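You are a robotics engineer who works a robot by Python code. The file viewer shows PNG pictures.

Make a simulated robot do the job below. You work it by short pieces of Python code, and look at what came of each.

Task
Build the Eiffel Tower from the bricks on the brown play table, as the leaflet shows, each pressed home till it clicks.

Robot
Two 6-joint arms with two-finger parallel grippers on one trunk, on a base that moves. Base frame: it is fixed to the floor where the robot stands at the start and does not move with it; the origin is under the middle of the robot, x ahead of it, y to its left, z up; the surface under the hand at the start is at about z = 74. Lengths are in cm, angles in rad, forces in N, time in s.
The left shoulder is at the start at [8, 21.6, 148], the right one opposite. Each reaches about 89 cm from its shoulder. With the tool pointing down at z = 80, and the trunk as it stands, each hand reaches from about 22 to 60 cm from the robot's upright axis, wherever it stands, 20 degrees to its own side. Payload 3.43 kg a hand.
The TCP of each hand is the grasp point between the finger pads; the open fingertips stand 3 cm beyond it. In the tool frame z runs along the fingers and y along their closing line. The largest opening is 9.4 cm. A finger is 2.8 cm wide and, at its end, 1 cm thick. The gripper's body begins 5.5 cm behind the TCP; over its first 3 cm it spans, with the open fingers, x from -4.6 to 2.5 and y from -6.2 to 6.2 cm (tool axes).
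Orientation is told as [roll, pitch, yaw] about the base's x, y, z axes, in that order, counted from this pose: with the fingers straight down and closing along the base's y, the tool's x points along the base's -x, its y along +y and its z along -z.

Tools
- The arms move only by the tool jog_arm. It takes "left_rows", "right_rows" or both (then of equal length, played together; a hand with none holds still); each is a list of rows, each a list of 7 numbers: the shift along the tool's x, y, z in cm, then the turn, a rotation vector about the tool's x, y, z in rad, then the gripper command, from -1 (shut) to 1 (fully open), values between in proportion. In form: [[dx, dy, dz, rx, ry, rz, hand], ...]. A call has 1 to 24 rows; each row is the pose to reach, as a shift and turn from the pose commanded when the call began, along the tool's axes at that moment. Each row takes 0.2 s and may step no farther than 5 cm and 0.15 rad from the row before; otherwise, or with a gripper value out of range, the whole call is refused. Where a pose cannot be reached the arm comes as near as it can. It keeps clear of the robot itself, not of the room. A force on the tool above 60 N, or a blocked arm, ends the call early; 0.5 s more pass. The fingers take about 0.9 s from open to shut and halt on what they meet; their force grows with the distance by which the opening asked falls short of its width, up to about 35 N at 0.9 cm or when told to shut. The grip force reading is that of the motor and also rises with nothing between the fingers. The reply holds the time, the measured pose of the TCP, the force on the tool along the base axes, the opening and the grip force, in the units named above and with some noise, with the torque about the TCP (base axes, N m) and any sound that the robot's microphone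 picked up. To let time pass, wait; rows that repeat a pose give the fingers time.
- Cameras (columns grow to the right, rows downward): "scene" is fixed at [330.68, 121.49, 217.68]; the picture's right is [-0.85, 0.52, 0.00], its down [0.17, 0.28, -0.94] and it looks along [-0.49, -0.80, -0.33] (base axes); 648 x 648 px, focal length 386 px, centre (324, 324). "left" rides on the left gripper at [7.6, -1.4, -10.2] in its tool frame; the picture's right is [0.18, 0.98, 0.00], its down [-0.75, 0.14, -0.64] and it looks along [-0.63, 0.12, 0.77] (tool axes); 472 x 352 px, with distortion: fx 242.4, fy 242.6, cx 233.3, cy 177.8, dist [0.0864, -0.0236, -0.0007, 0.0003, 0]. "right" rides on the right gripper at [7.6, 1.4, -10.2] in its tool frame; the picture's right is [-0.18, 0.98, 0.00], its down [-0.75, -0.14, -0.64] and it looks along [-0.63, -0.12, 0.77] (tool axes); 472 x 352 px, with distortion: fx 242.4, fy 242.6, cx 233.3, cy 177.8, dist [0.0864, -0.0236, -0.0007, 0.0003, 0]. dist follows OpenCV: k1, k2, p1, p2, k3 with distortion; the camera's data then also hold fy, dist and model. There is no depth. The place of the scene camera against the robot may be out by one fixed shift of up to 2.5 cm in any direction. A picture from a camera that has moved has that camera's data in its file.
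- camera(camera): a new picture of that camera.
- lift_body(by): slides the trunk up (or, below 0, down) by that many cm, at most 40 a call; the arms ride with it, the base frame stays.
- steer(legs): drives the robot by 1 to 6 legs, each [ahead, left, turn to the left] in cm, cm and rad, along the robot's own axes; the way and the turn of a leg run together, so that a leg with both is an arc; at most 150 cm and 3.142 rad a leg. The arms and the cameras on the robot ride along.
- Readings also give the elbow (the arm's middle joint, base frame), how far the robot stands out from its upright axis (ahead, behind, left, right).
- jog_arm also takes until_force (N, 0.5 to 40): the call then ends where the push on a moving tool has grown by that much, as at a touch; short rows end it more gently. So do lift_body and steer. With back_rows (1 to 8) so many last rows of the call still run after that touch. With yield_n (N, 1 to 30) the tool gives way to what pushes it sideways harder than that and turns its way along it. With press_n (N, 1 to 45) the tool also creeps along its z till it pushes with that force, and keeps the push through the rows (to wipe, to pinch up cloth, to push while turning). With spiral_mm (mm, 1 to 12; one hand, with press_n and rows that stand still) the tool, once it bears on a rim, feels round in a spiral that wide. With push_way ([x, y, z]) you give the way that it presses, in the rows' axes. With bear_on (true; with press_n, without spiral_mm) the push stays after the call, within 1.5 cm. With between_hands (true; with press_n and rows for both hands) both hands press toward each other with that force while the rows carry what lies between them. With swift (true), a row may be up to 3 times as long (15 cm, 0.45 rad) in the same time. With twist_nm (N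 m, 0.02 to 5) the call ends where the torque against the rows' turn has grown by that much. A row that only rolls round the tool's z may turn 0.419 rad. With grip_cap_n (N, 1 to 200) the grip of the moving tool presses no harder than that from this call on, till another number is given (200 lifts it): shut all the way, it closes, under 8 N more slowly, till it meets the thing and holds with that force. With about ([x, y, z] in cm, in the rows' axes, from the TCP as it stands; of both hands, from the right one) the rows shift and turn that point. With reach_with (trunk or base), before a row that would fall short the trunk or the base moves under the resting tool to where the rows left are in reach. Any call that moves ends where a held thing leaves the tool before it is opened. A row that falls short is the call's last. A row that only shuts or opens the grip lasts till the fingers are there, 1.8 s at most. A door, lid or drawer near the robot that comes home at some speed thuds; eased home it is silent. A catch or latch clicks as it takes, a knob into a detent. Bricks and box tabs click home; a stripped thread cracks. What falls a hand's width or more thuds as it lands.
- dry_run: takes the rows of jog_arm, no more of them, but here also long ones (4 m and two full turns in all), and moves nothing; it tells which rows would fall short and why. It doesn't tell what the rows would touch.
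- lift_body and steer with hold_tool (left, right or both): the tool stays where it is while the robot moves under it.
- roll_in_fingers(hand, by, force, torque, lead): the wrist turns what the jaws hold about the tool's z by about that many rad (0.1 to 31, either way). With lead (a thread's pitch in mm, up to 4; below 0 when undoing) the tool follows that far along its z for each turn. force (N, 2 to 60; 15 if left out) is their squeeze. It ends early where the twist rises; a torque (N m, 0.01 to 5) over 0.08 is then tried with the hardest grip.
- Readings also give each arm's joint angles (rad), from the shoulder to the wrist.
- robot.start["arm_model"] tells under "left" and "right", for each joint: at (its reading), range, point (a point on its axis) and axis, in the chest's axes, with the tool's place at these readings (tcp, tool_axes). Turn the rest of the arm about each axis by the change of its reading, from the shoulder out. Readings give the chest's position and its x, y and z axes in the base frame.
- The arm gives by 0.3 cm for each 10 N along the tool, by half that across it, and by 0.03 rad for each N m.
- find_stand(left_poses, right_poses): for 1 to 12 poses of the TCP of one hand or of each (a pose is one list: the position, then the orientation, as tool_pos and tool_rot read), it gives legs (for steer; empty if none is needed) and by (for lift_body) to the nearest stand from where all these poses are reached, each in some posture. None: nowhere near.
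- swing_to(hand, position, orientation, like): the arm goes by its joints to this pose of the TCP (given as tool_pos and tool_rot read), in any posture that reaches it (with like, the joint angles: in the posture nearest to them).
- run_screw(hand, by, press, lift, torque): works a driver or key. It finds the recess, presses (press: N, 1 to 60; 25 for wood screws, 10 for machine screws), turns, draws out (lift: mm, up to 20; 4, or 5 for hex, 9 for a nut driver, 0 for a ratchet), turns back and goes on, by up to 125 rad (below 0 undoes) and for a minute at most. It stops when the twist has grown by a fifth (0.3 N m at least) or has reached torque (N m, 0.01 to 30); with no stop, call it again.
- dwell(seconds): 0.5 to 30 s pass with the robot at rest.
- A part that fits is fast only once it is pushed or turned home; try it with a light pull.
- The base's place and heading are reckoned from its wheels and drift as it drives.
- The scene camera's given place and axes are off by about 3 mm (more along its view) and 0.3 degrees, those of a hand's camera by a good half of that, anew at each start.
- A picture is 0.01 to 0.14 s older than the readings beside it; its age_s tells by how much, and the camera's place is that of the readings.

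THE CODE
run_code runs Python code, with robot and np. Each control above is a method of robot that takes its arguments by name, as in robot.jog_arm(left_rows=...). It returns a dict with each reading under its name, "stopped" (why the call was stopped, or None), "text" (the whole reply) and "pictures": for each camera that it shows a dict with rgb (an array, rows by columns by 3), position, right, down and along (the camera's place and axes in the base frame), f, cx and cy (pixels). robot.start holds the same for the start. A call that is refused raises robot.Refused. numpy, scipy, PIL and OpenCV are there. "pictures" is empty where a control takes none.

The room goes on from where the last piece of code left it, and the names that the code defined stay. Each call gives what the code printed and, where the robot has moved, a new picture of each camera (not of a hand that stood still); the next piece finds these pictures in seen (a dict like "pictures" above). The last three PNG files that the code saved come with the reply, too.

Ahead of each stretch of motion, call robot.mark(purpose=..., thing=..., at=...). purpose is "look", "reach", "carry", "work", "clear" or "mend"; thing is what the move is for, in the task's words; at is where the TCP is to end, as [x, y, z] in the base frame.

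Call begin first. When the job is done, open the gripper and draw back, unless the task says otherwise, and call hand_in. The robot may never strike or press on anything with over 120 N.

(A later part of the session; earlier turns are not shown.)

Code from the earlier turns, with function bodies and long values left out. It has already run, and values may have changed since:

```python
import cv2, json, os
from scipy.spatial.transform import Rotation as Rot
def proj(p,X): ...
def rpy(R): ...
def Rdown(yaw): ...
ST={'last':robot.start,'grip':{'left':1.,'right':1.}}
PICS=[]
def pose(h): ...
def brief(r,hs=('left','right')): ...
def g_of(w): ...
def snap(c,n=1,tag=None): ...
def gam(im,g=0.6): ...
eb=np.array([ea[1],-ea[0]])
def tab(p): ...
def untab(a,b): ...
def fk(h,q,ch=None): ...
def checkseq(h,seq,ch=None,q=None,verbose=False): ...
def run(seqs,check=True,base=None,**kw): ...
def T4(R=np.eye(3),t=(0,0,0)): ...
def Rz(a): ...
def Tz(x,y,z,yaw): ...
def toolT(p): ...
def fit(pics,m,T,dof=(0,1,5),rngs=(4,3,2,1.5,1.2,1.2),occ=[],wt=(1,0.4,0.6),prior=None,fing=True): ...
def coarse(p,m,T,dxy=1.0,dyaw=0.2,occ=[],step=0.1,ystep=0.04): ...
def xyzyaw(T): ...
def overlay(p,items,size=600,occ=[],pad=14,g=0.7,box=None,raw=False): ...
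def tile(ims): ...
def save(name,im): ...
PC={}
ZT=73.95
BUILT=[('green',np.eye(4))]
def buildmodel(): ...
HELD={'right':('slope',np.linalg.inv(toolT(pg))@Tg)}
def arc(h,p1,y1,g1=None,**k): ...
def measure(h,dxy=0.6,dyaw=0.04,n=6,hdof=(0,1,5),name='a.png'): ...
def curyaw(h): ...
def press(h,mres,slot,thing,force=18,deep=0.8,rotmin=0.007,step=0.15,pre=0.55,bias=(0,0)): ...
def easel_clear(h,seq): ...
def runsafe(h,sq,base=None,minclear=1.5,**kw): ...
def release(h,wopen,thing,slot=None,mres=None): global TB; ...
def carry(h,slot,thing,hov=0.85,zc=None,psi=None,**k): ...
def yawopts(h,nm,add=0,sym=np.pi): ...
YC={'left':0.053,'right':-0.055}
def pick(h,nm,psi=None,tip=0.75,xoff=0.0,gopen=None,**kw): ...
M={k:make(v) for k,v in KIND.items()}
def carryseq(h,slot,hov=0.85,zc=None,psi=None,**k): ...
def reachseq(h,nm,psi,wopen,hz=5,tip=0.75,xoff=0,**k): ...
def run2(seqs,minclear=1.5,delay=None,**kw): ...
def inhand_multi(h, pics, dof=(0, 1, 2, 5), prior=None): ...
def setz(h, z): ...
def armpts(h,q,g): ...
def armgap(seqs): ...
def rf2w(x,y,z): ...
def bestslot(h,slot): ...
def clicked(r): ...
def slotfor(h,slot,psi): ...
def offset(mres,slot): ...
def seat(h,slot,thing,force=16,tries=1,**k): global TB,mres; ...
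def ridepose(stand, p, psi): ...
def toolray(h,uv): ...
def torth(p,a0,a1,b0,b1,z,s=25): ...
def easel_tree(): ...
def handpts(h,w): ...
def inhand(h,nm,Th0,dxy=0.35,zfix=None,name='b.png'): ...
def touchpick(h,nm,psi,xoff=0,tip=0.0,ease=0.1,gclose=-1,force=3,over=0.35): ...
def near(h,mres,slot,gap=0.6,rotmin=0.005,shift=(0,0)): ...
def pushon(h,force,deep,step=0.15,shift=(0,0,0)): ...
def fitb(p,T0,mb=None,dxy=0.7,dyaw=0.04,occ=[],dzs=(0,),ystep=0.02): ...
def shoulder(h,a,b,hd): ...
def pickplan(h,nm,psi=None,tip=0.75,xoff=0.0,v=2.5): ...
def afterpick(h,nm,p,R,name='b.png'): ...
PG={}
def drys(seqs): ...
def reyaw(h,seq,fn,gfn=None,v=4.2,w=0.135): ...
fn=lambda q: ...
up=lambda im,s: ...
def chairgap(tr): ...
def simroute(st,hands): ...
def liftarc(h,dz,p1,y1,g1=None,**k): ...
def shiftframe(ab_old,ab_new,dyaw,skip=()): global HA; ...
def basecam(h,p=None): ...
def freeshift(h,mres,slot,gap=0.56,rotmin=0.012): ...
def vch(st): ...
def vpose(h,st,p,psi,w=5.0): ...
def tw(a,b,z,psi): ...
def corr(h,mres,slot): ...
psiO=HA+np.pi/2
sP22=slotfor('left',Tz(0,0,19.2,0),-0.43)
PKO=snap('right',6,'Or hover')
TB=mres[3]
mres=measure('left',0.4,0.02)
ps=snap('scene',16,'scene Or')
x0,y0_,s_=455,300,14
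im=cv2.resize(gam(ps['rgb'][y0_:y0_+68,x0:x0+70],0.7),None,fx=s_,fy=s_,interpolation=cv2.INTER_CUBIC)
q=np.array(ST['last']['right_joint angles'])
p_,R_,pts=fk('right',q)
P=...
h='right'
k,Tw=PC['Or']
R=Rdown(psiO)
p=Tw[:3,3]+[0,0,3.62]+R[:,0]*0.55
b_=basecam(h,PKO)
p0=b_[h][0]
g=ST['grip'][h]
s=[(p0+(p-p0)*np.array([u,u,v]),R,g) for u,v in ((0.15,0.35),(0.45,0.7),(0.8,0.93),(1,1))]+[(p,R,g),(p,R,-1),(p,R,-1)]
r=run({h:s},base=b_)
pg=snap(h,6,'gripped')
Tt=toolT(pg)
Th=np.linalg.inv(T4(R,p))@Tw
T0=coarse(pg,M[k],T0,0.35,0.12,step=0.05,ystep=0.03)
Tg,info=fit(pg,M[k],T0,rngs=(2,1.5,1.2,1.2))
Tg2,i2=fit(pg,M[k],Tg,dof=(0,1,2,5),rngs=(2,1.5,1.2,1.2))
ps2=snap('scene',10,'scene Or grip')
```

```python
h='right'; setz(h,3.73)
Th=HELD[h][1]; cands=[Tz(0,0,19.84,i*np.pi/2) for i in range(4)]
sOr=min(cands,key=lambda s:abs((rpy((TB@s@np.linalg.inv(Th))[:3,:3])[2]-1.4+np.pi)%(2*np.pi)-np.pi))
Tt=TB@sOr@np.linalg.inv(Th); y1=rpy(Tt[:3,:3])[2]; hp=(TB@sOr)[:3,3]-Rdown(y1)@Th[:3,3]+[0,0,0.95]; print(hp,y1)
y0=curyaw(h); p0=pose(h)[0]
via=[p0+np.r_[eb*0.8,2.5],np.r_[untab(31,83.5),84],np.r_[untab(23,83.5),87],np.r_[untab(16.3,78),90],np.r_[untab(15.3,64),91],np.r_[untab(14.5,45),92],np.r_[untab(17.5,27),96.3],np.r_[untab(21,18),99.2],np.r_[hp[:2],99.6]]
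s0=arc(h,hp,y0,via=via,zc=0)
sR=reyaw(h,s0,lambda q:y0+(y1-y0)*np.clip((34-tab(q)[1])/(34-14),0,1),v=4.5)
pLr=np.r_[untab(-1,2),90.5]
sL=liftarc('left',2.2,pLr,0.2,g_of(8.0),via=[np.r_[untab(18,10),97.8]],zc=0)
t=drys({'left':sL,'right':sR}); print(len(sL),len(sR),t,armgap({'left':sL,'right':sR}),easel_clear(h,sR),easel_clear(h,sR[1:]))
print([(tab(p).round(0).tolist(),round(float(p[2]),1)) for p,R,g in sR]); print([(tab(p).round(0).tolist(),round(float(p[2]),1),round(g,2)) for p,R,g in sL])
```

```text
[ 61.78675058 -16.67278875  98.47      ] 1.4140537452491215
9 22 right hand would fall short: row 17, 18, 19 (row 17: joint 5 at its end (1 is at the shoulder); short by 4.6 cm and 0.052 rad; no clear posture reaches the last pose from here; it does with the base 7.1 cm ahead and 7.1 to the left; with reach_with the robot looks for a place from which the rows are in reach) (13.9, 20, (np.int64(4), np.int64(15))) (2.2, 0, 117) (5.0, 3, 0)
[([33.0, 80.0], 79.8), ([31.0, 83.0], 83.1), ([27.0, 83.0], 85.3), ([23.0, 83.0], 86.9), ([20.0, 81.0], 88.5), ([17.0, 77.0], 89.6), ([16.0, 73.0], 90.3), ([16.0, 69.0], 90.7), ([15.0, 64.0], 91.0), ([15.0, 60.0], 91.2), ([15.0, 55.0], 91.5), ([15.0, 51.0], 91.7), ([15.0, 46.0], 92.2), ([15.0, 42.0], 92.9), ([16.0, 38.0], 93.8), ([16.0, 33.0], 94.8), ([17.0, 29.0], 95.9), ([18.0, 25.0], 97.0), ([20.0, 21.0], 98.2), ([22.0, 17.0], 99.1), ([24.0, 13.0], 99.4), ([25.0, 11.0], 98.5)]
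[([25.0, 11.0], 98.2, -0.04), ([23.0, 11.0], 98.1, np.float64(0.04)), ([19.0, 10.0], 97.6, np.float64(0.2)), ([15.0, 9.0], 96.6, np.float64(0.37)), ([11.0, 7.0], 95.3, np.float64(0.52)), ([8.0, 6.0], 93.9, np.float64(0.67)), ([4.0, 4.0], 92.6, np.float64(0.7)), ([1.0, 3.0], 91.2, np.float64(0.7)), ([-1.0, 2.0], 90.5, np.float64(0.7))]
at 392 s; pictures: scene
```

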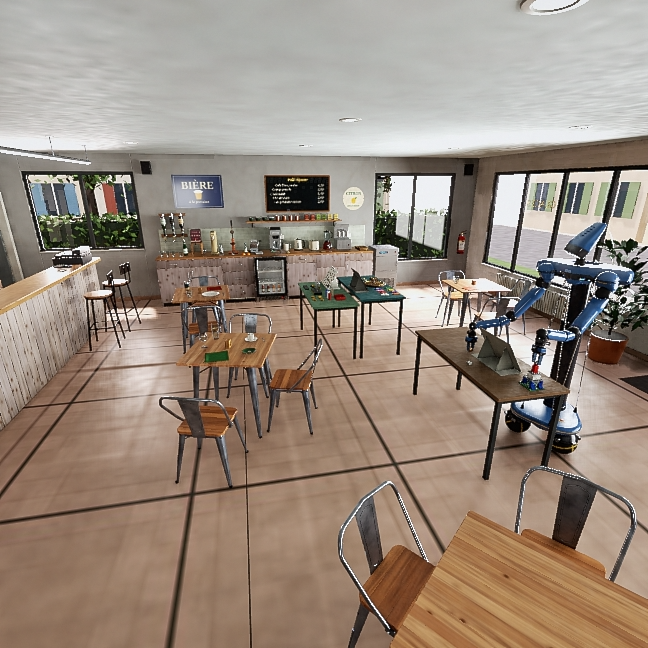

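```python
via=[p0+np.r_[eb*1.2,2.3],np.r_[untab(31,83.5),84],np.r_[untab(23,83.5),87],np.r_[untab(16.3,78),90],np.r_[untab(15.3,64),91],np.r_[untab(14.5,45),91.5],np.r_[untab(16,31),92.3],np.r_[untab(21.3,17.5),98.4],np.r_[hp[:2],99.7]]
s0=arc(h,hp,y0,via=via,zc=0)
sR=reyaw(h,s0,lambda q:y0+(y1-y0)*np.clip((34-tab(q)[1])/(34-14),0,1),v=4.4)
t=drys({'left':sL,'right':sR}); print(len(sR),t,checkseq(h,sR)[:2],checkseq('left',sL)[:2]); print([(tab(p).round(1).tolist(),round(float(p[2]),1)) for p,R,g in sR[-7:]])
assert 'every row' in t
robot.mark(purpose='carry',thing='orange round brick',at=(hp-[0,0,0.95]).tolist())
r=run2({'left':sL,'right':sR},minclear=2.0)
mres=measure(h,0.8,0.04); print(offset(mres,sOr),xyzyaw(sOr))
Tg2,i2=fit(mres[0],M['round'],mres[2],dof=(0,1,2,5),rngs=(2,1.5,1.2,1.2)); print('z free',(np.linalg.inv(mres[1])@Tg2)[:3,3].round(3),i2)
```

```text
23 every row is in reach (np.float64(0.000892550097608121), array([0.76, 0.9 , 0.4 , 2.86, 0.03, 0.76])) (np.float64(0.00030256589105095934), array([1.55, 1.08, 0.59, 2.86, 0.01, 2.85]))
[([16.4, 31.7], 92.8), ([17.4, 27.7], 94.0), ([18.8, 23.9], 95.5), ([20.3, 20.3], 97.1), ([22.0, 16.6], 98.4), ([24.2, 13.0], 99.3), ([25.1, 11.4], 98.5)]
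left rows 9 ik 0.0 [1.55 1.08 0.59 2.86 0.01 2.85] easel (15.4, 0, 0)
right rows 23 ik 0.0 [0.76 0.9  0.4  2.86 0.03 0.76] easel (2.4, 0, 117)
hands apart 28.4
t=397.5 stopped=None
 left pos [41.37, 1.9, 90.31] rot [-0.003, -0.004, 0.196] F [-0.2, 1.0, 0.4] T [0.04, 0.01, 0.06] open 7.97 gf 0.1
 right pos [61.54, -16.86, 98.58] rot [0.001, -0.003, 1.413] F [-0.5, 0.6, 0.7] T [-0.03, -0.01, 0.02] open 3.04 gf 34.9
  left joints allow a turn about the tool's z of: [2.967, -2.793]
  right joints allow a turn about the tool's z of: [3.84, -2.094]
  stops so far: 1
held [-0.487 -0.064  3.73 ] turn [ 0.001 -0.002  0.256] {'rms': 0.36, 'n': 131, 'w': 46.0, 'sd': array([0.014, 0.012, 0.016])}
build [ 61.849 -16.118  74.12    1.149] {'rms': 0.35, 'n': 1610, 'w': 630.0, 'sd': array([0.009, 0.01 , 0.034]), 'tilt': array([0.0032, 0.0006])}
held in build [-1.0100e-01  5.6000e-02  2.0863e+01  1.1000e-02] tool tilt [-0.0002 -0.0016]
[-0.10149237  0.05567075  1.02315144] [ 0.    0.   19.84  0.  ]
z free [-0.533 -0.071  3.809] {'rms': 0.36, 'n': 131, 'w': 46.0, 'sd': array([0.024, 0.055, 0.096, 0.016])}
at 398 s; pictures: scene, right, left, a.png
```

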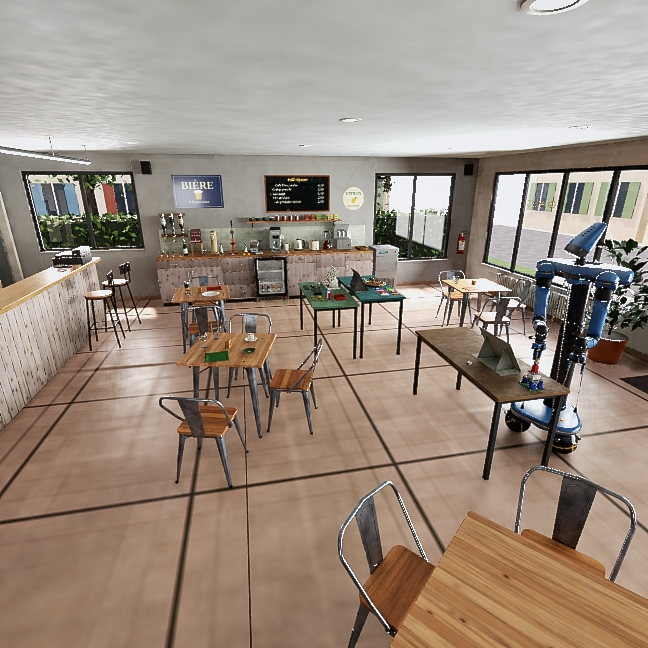

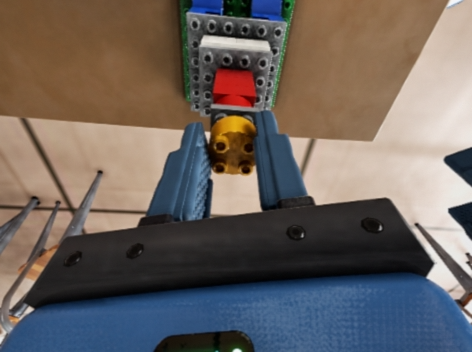

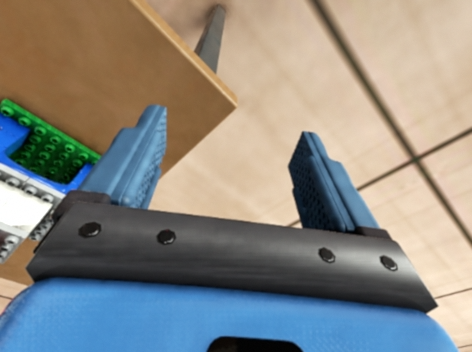

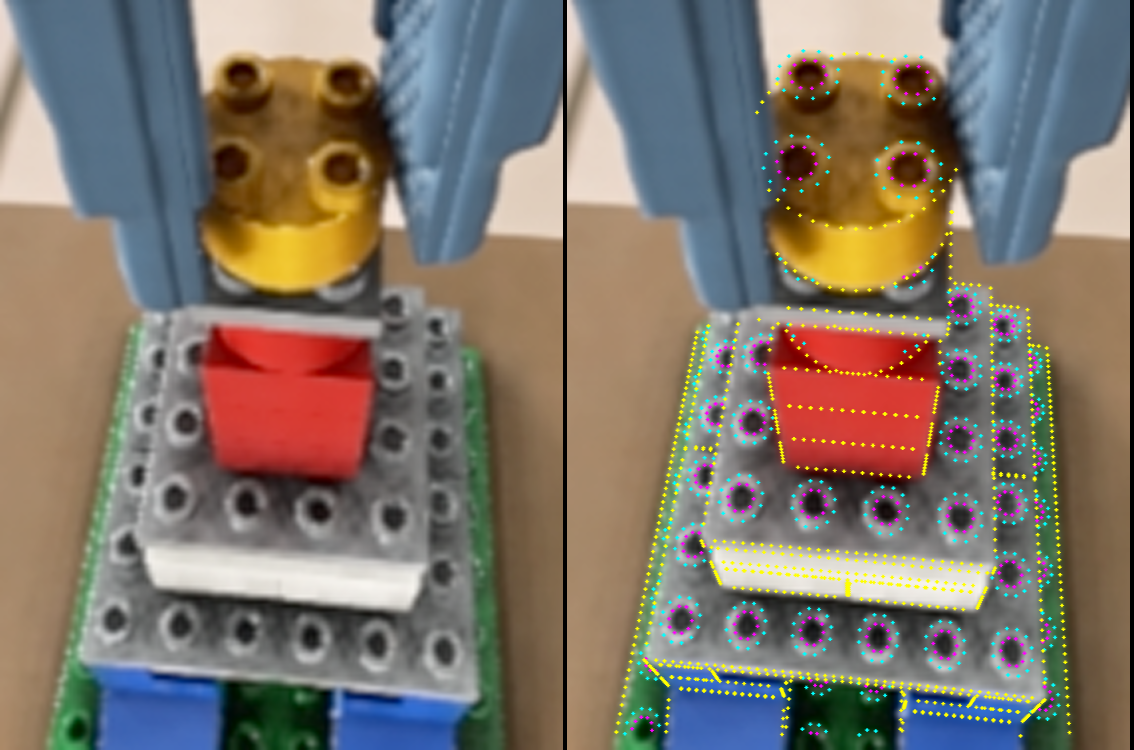

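```python
def corr(h,mres,slot):
    p,Tt,Tw,Tb,Tb4=mres
    tgt=Tb4@slot; d=tgt[:3,3]-Tw[:3,3]
    rv=np.zeros(3); rv[2]=Rot.from_matrix(tgt[:3,:3]@Tw[:3,:3].T).as_rotvec()[2]
    rv[:2]=-rpy(Tt[:3,:3])[:2]@Rz(rpy(Tt[:3,:3])[2])[:2,:2].T
    return d,Rot.from_rotvec(rv).as_matrix()
near('right',mres,sOr,gap=0.58,rotmin=0.02,shift=(-0.04,0.03)); TB=mres[3]; mres=measure('right',0.4,0.02); print(offset(mres,sOr))
```

```text
near [ 0.048  0.049 -1.023] [0. 0. 0.]
t=398.4 stopped=None
 right pos [61.79, -16.73, 98.17] rot [0.001, -0.002, 1.413] F [0.7, 0.9, 0.7] T [-0.02, -0.04, 0.05] open 3.04 gf 34.9
  right joints allow a turn about the tool's z of: [3.84, -2.094]
  stops so far: 1
held [-0.485 -0.056  3.73 ] turn [ 0.001 -0.002  0.253] {'rms': 0.38, 'n': 131, 'w': 44.0, 'sd': array([0.015, 0.013, 0.017])}
build [ 61.746 -16.142  74.096   1.15 ] {'rms': 0.35, 'n': 1584, 'w': 624.0, 'sd': array([0.009, 0.01 , 0.034]), 'tilt': array([0.0027, 0.0005])}
held in build [-5.9000e-02  1.2000e-02  2.0372e+01  1.2000e-02] tool tilt [ 0.0009 -0.0012]
[-0.05899811  0.01181374  0.53213646]
at 398 s; pictures: scene, right, a.png
```

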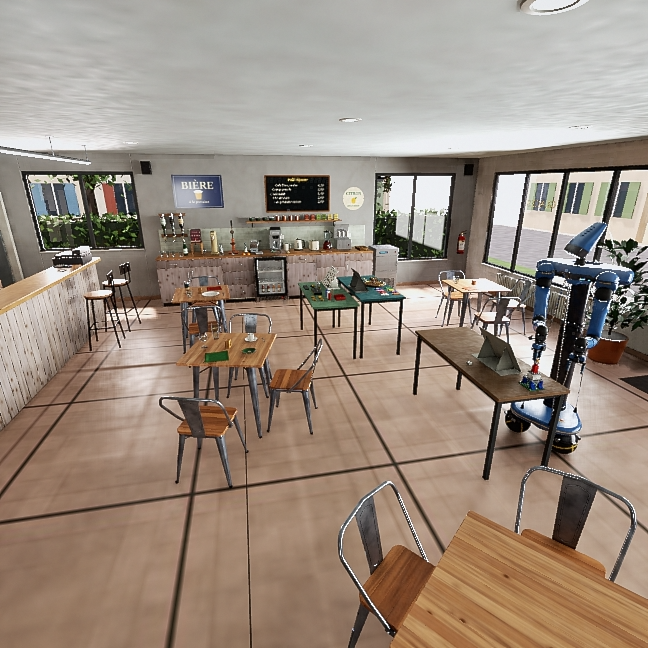

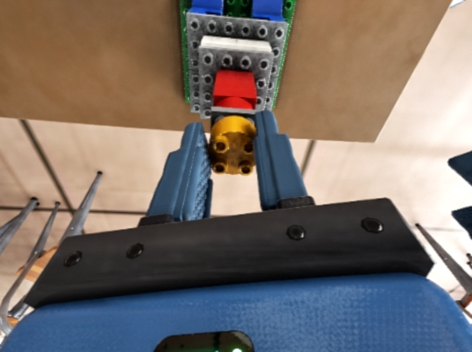

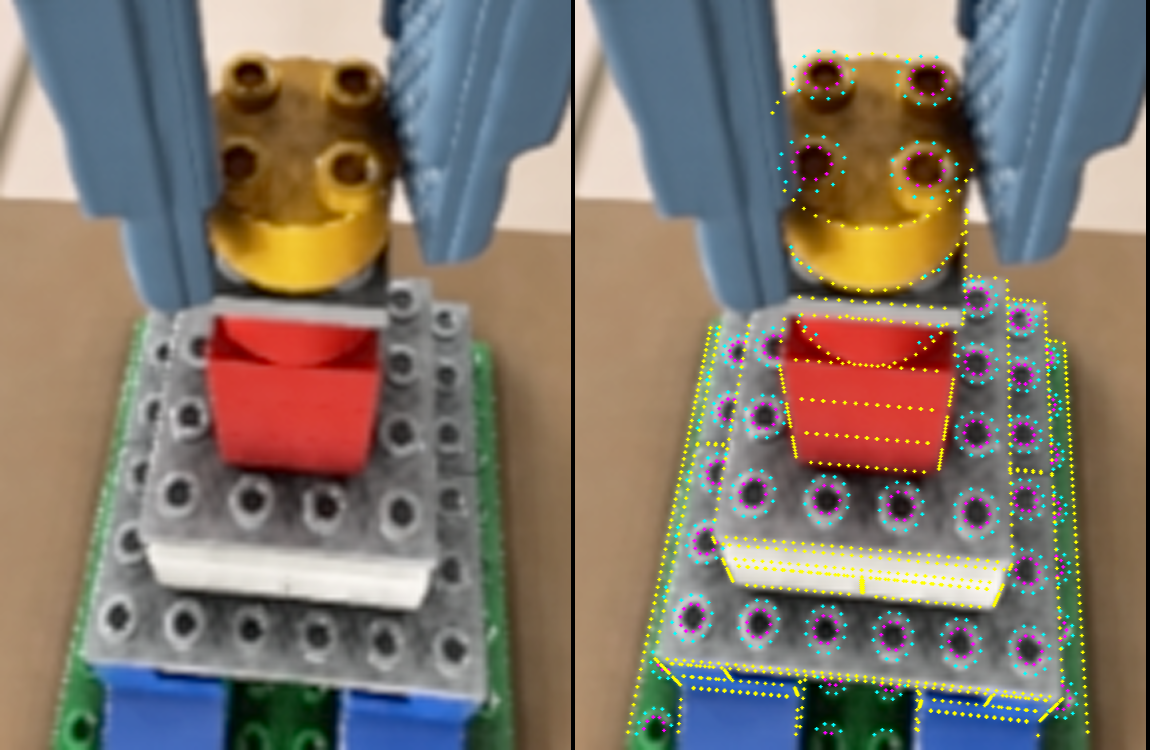

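```python
r=press('right',mres,sOr,'orange round brick',force=31,deep=1.45,rotmin=0.02,bias=TB[:2,:2]@[-0.035,0.02]); TB=mres[3]; mres=measure('right',0.4,0.02); print('OFFSET',offset(mres,sOr).round(3),clicked(r))
```

```text
shift [ 0.002  0.027 -0.532] turn [0. 0. 0.]
t=401.8 stopped=None
 right pos [61.83, -16.58, 97.51] rot [-0.005, -0.004, 1.414] F [-1.3, -1.4, 25.6] T [-0.04, 0.22, -0.01] open 3.04 gf 35.6
  right joints allow a turn about the tool's z of: [3.84, -2.094]
  heard: click
  stops so far: 1
seat [ 61.79 -16.7   97.64]
held [-0.496 -0.066  3.73 ] turn [ 0.001 -0.002  0.261] {'rms': 0.38, 'n': 131, 'w': 44.0, 'sd': array([0.015, 0.013, 0.017])}
build [ 61.908 -16.099  73.941   1.158] {'rms': 0.35, 'n': 1545, 'w': 614.0, 'sd': array([0.009, 0.01 , 0.033]), 'tilt': array([0.0023, 0.0004])}
held in build [ 4.7000e-02 -2.0000e-03  1.9759e+01 -5.0000e-03] tool tilt [-0.005  -0.0065]
OFFSET [ 0.047 -0.002 -0.081] True
at 402 s; pictures: scene, right, a.png
```

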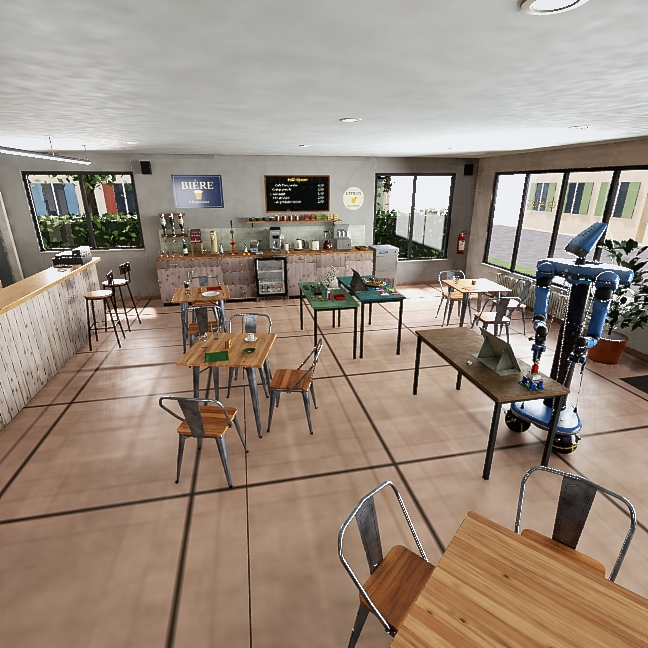

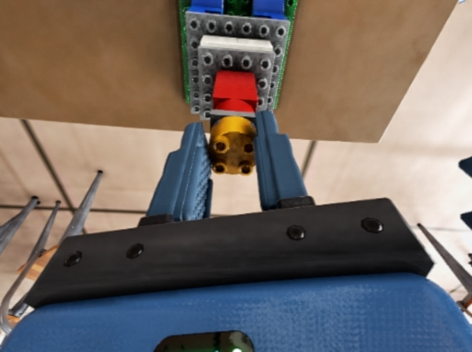

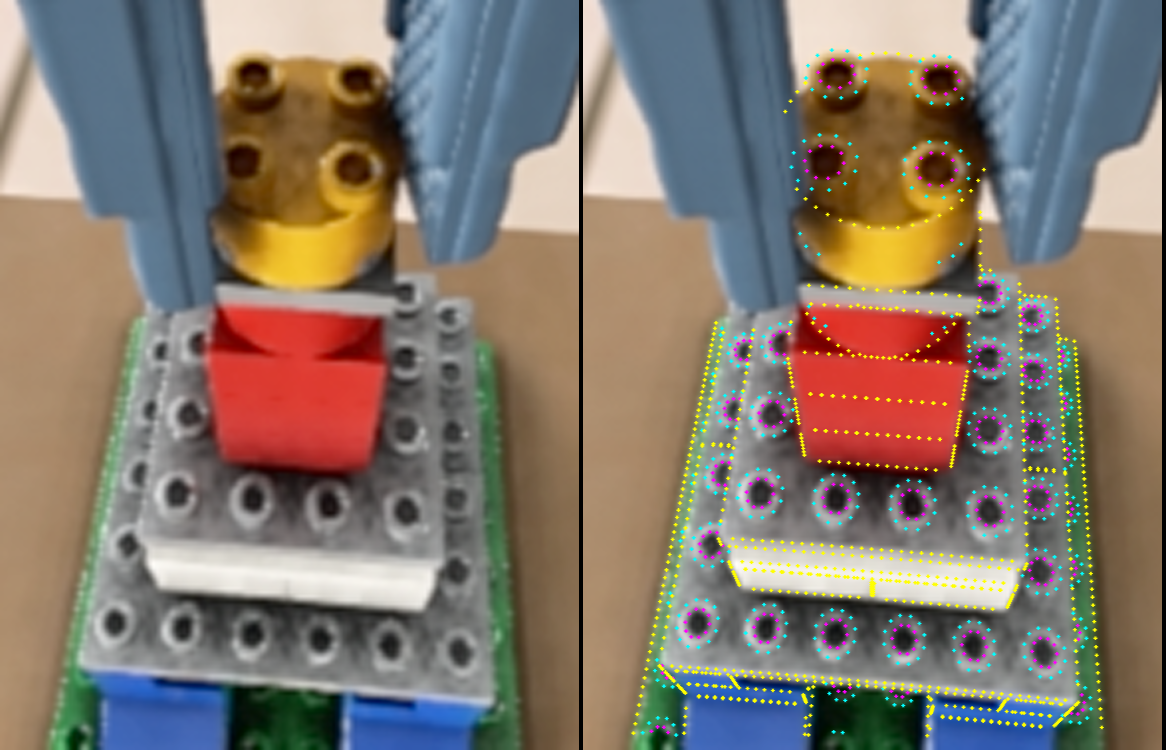

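```python
h='right'; BUILT.append(('round',sOr)); mb=buildmodel()
pA=mres[0]; TA,_=fitb(pA,TB,mb,0.3,0.02); relA=np.linalg.inv(toolT(pA))@TA
pm,Rm=pose(h); Fz=ST['last'][h+'_force'][2]; g=ST['grip'][h]; b=(pm-[0,0,Fz*0.04],Rm)
robot.mark(purpose='work',thing='Eiffel Tower',at=(pm+[0,0,0.5]).tolist())
r=run({h:[(pm-[0,0,0.5],Rm,g),(pm,Rm,g),(pm+[0,0,0.3],Rm,g),(pm+[0,0,0.65],Rm,g),(pm+[0,0,0.65],Rm,g),(pm+[0,0,0.65],Rm,g)]},base={h:b}); brief(r,[h])
pB=snap(h,6,'pull'); TBp,info=fitb(pB,TA,mb,0.4,0.02,dzs=(0,0.5)); relB=np.linalg.inv(toolT(pB))@TBp
print('tool z',toolT(pA)[2,3].round(2),toolT(pB)[2,3].round(2),'base z',TA[2,3].round(2),TBp[2,3].round(2),'model in tool',relA[:3,3].round(3),relB[:3,3].round(3),info)
c=lambda p:cv2.resize(gam(p['rgb'][0:185,170:310],0.7),None,fx=4,fy=4,interpolation=cv2.INTER_CUBIC)[::-1,::-1]
save('a.png',tile([c(pA),c(pB)]))
```

```text
t=403.1 stopped=None
 right pos [61.86, -16.79, 97.7] rot [0.001, 0.001, 1.415] F [0.1, 0.5, -2.2] T [0.0, 0.01, -0.02] open 3.04 gf 34.8
  left_mean force: [0.05, -0.23, -0.03]
  right_mean force: [0.13, -0.3, -1.94]
  right joints allow a turn about the tool's z of: [3.84, -2.094]
  stops so far: 1
tool z 97.43 97.68 base z 73.92 74.19 model in tool [-0.371  0.06  23.508] [-4.1400e-01  2.0000e-03  2.3496e+01] {'rms': 0.36, 'n': 1680, 'w': 659.0, 'sd': array([0.009, 0.009, 0.031]), 'tilt': array([-0.0019,  0.0028])}
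at 403 s; pictures: scene, a.png
```

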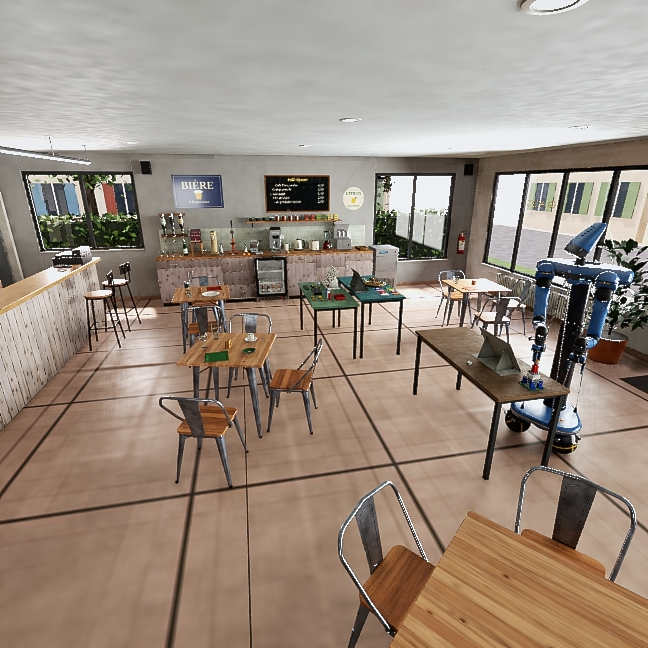

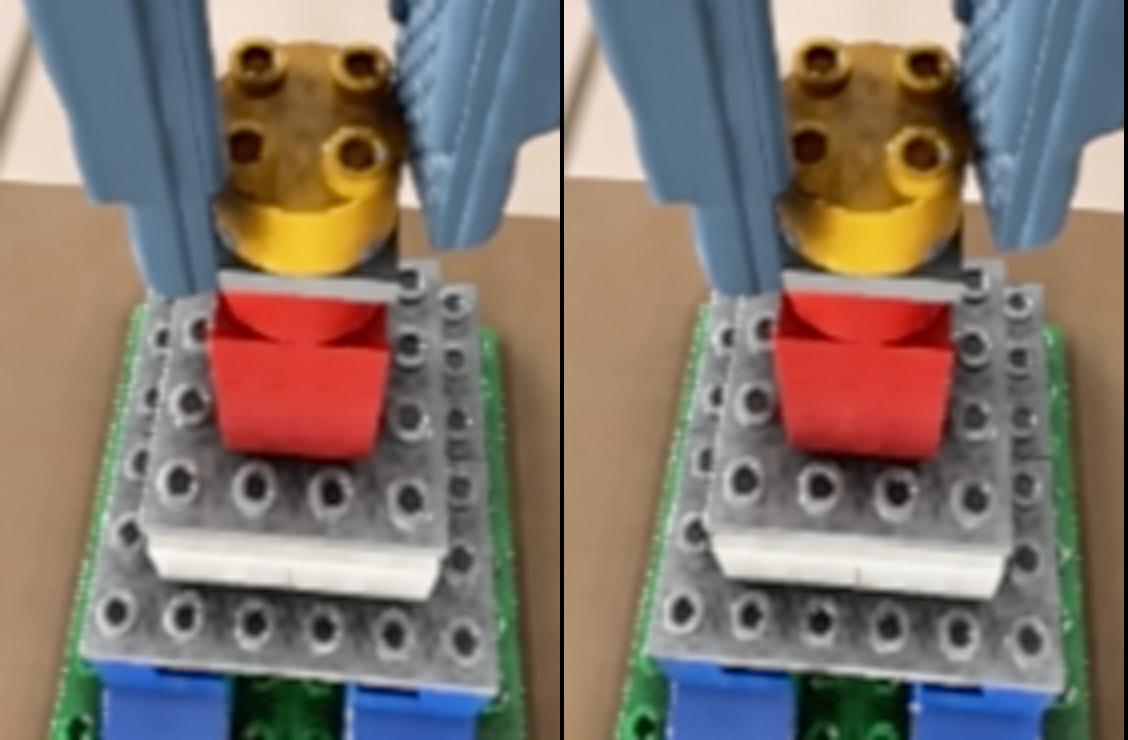

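```python
pm,Rm=pose(h); g=ST['grip'][h]
robot.mark(purpose='carry',thing='Eiffel Tower',at=(pm-[0,0,0.3]).tolist())
r=run({h:[(pm-[0,0,z_],Rm,g) for z_ in (0.15,0.3,0.45,0.6,0.75)]},until_force=3.5); brief(r,[h])
print(r.get('right_mean force'))
assert r['stopped'] or r['right_force'][2]>-0.8
r=release(h,5.2,'Eiffel Tower')
pC=snap(h,6,'released'); TC,info=fitb(pC,TA,mb,0.4,0.02); print(xyzyaw(TC).round(3),info)
save('a.png',overlay(pC,[(mb,TC)],750,raw=True))
```

```text
t=404.5 stopped=stopped in row 4 (right hand): the force on the tool changed by as much as was asked; the commanded pose now lies on the row's line, as far along as the tool got
 right pos [61.83, -16.8, 97.56] rot [-0.001, -0.001, 1.415] F [-0.9, -0.6, 0.7] T [0.02, -0.03, -0.01] open 3.04 gf 34.9
  right joints allow a turn about the tool's z of: [3.84, -2.094]
  stops so far: 1
  stopped in row 4 (right hand): the force on the tool changed by as much as was asked; the commanded pose now lies on the row's line, as far along as the tool got
None
t=405.2 stopped=None
 right pos [61.73, -16.4, 97.52] rot [-0.001, -0.001, 1.415] F [0.0, -0.2, 0.8] T [-0.04, 0.0, 0.0] open 5.22 gf 0.0
  left_mean force: [0.08, -0.08, 0.12]
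  right_mean force: [0.33, -0.05, 0.05]
  right joints allow a turn about the tool's z of: [3.84, -2.094]
  stops so far: 1
[ 61.87  -16.039  74.151   1.156] {'rms': 0.36, 'n': 1765, 'w': 687.0, 'sd': array([0.009, 0.009, 0.029]), 'tilt': array([ 0.0017, -0.0005])}
at 405 s; pictures: scene, right, a.png
```

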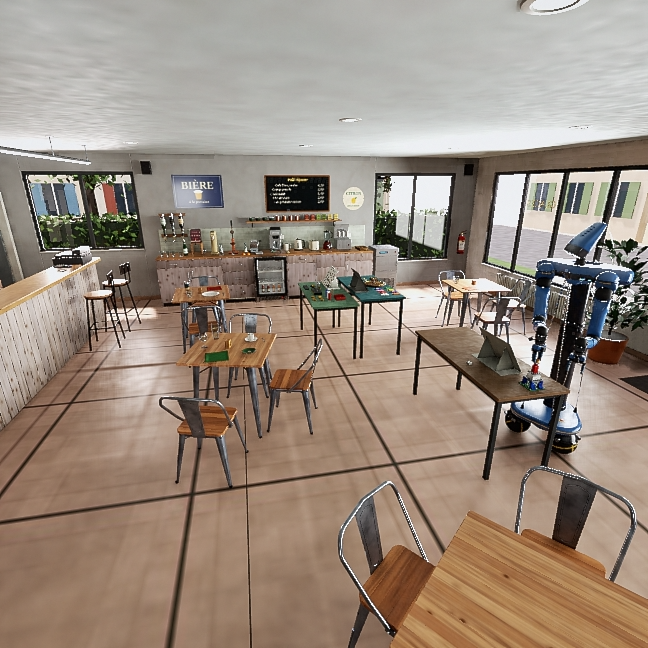

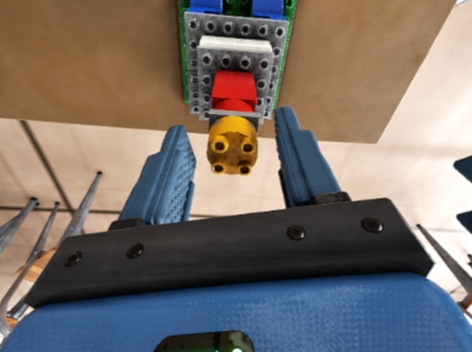

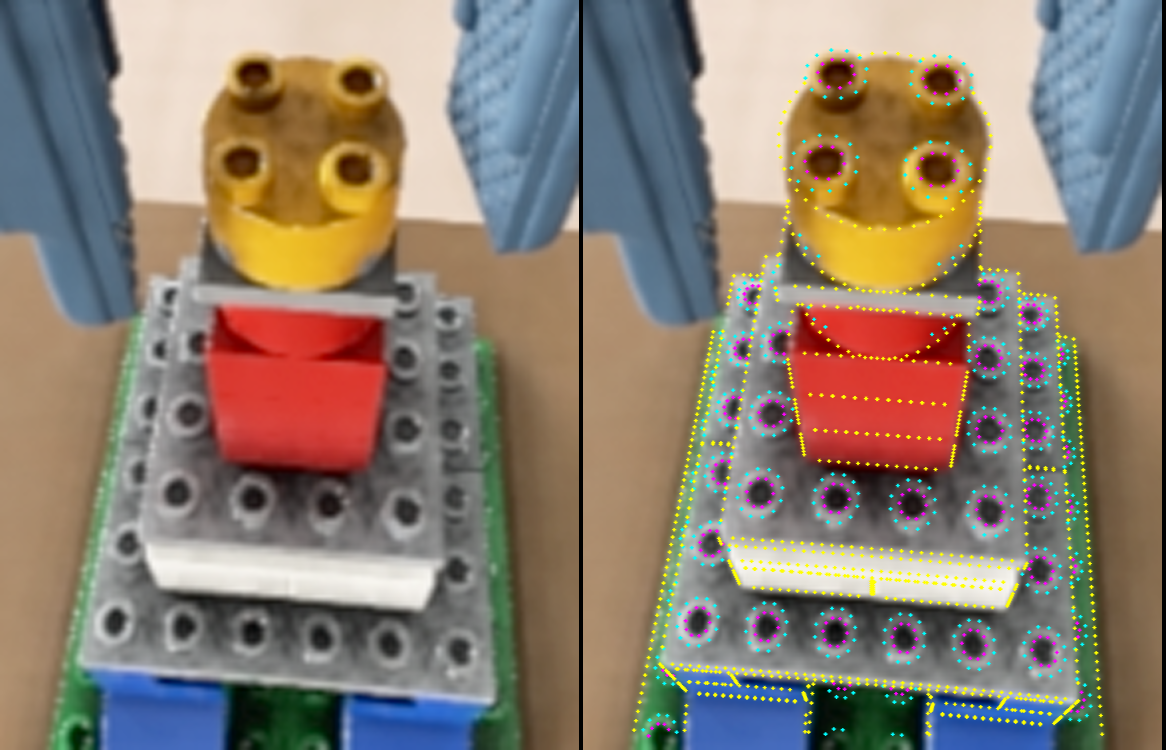

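```python
pe=np.r_[untab(5,36),90.5]
sq=liftarc('right',2.8,pe,0.6,1.0,via=[np.r_[untab(21.5,16.5),99.6],np.r_[untab(14,28),92.5]],zc=0)
t=drys({'right':sq}); print(t,armgap({'right':sq}),[(tab(p).round(0).tolist(),round(float(p[2]),1),round(float(g),2)) for p,R,g in sq]); assert 'every row' in t
robot.mark(purpose='clear',thing='Eiffel Tower',at=pe.tolist())
r=runsafe('right',sq,minclear=4); brief(r)
ps=snap('scene',16,'final'); pr_=snap('right',4,'final')
save('a.png',cv2.resize(gam(ps['rgb'][315:415,440:580],0.75),None,fx=9,fy=9,interpolation=cv2.INTER_CUBIC))
save('b.png',cv2.resize(PICS[0]['rgb'][::-1,::-1][240:352,230:472],None,fx=4.5,fy=4.5,interpolation=cv2.INTER_CUBIC))
```

```text
every row is in reach (13.3, 2, (np.int64(4), np.int64(15))) [([25.0, 11.0], 100.3, 0.11), ([24.0, 13.0], 100.1, 0.18), ([22.0, 16.0], 99.4, 0.34), ([20.0, 19.0], 98.1, 0.48), ([18.0, 22.0], 96.5, 0.63), ([16.0, 24.0], 94.8, 0.77), ([14.0, 27.0], 93.3, 0.91), ([12.0, 30.0], 92.2, 1.0), ([9.0, 32.0], 91.4, 1.0), ([6.0, 35.0], 90.8, 1.0), ([5.0, 36.0], 90.5, 1.0)]
rows 11 ik 0.0 [1.38 0.9  0.43 2.86 0.02 2.1 ] easel (6.3, 6, 106)
t=407.9 stopped=None
 left pos [41.32, 2.05, 90.4] rot [-0.003, -0.004, 0.197] F [0.6, -0.7, 1.0] T [-0.03, -0.01, -0.01] open 7.97 gf 0.0
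 right pos [33.81, -31.92, 90.51] rot [-0.005, 0.003, 0.596] F [0.9, 0.0, 0.7] T [-0.02, 0.0, 0.0] open 9.4 gf 0.1
  right joints allow a turn about the tool's z of: [2.967, -2.793]
  stops so far: 1
at 408 s; pictures: scene, right, a.png, b.png
```

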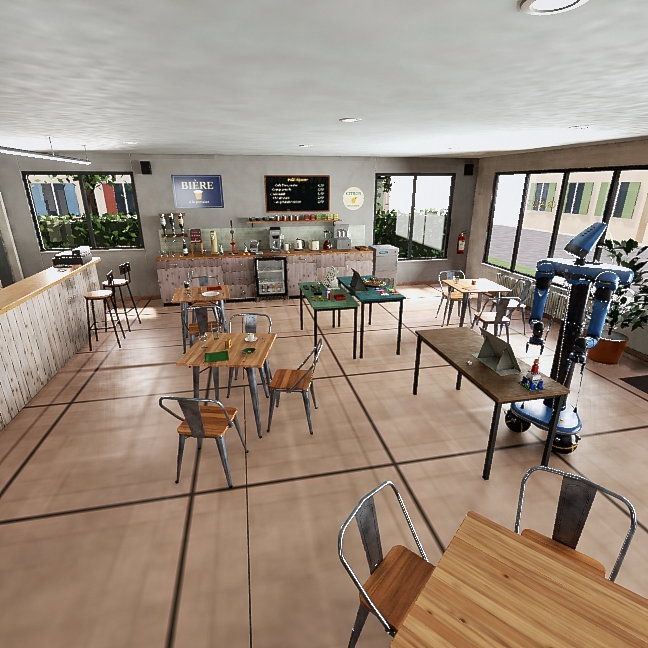

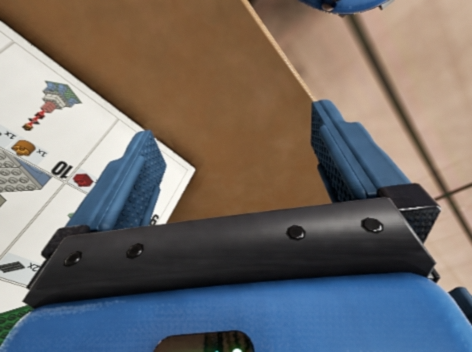

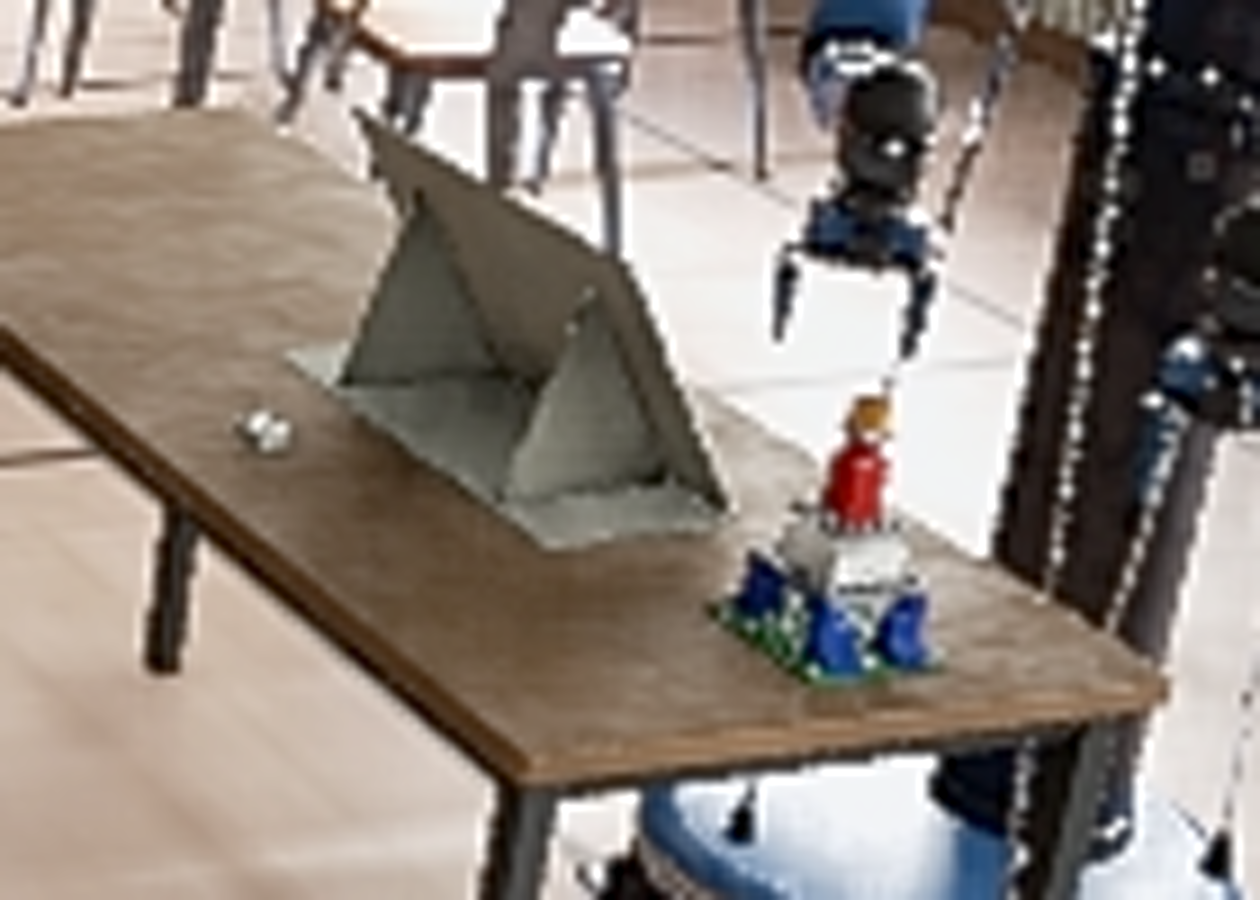

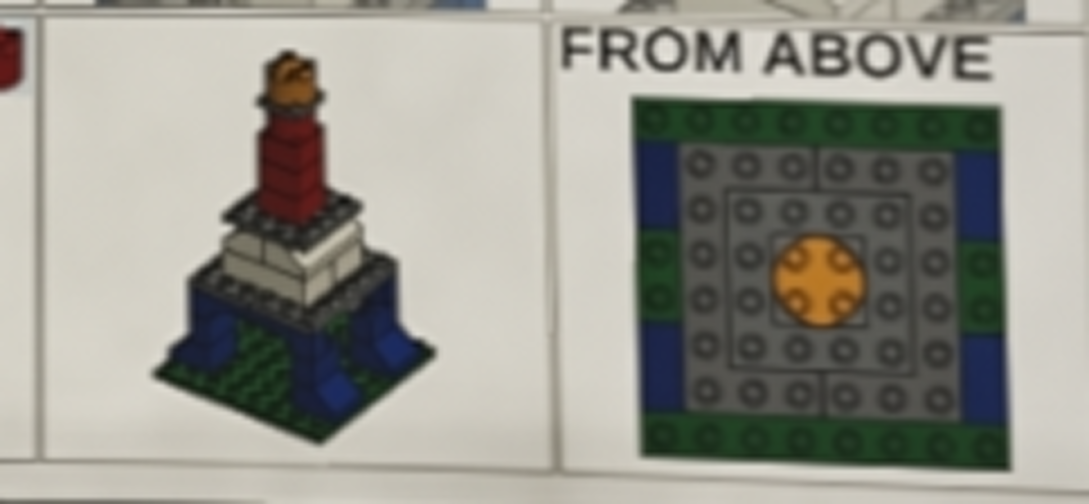

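Request:
hand_in()

```text
Handed in.
```

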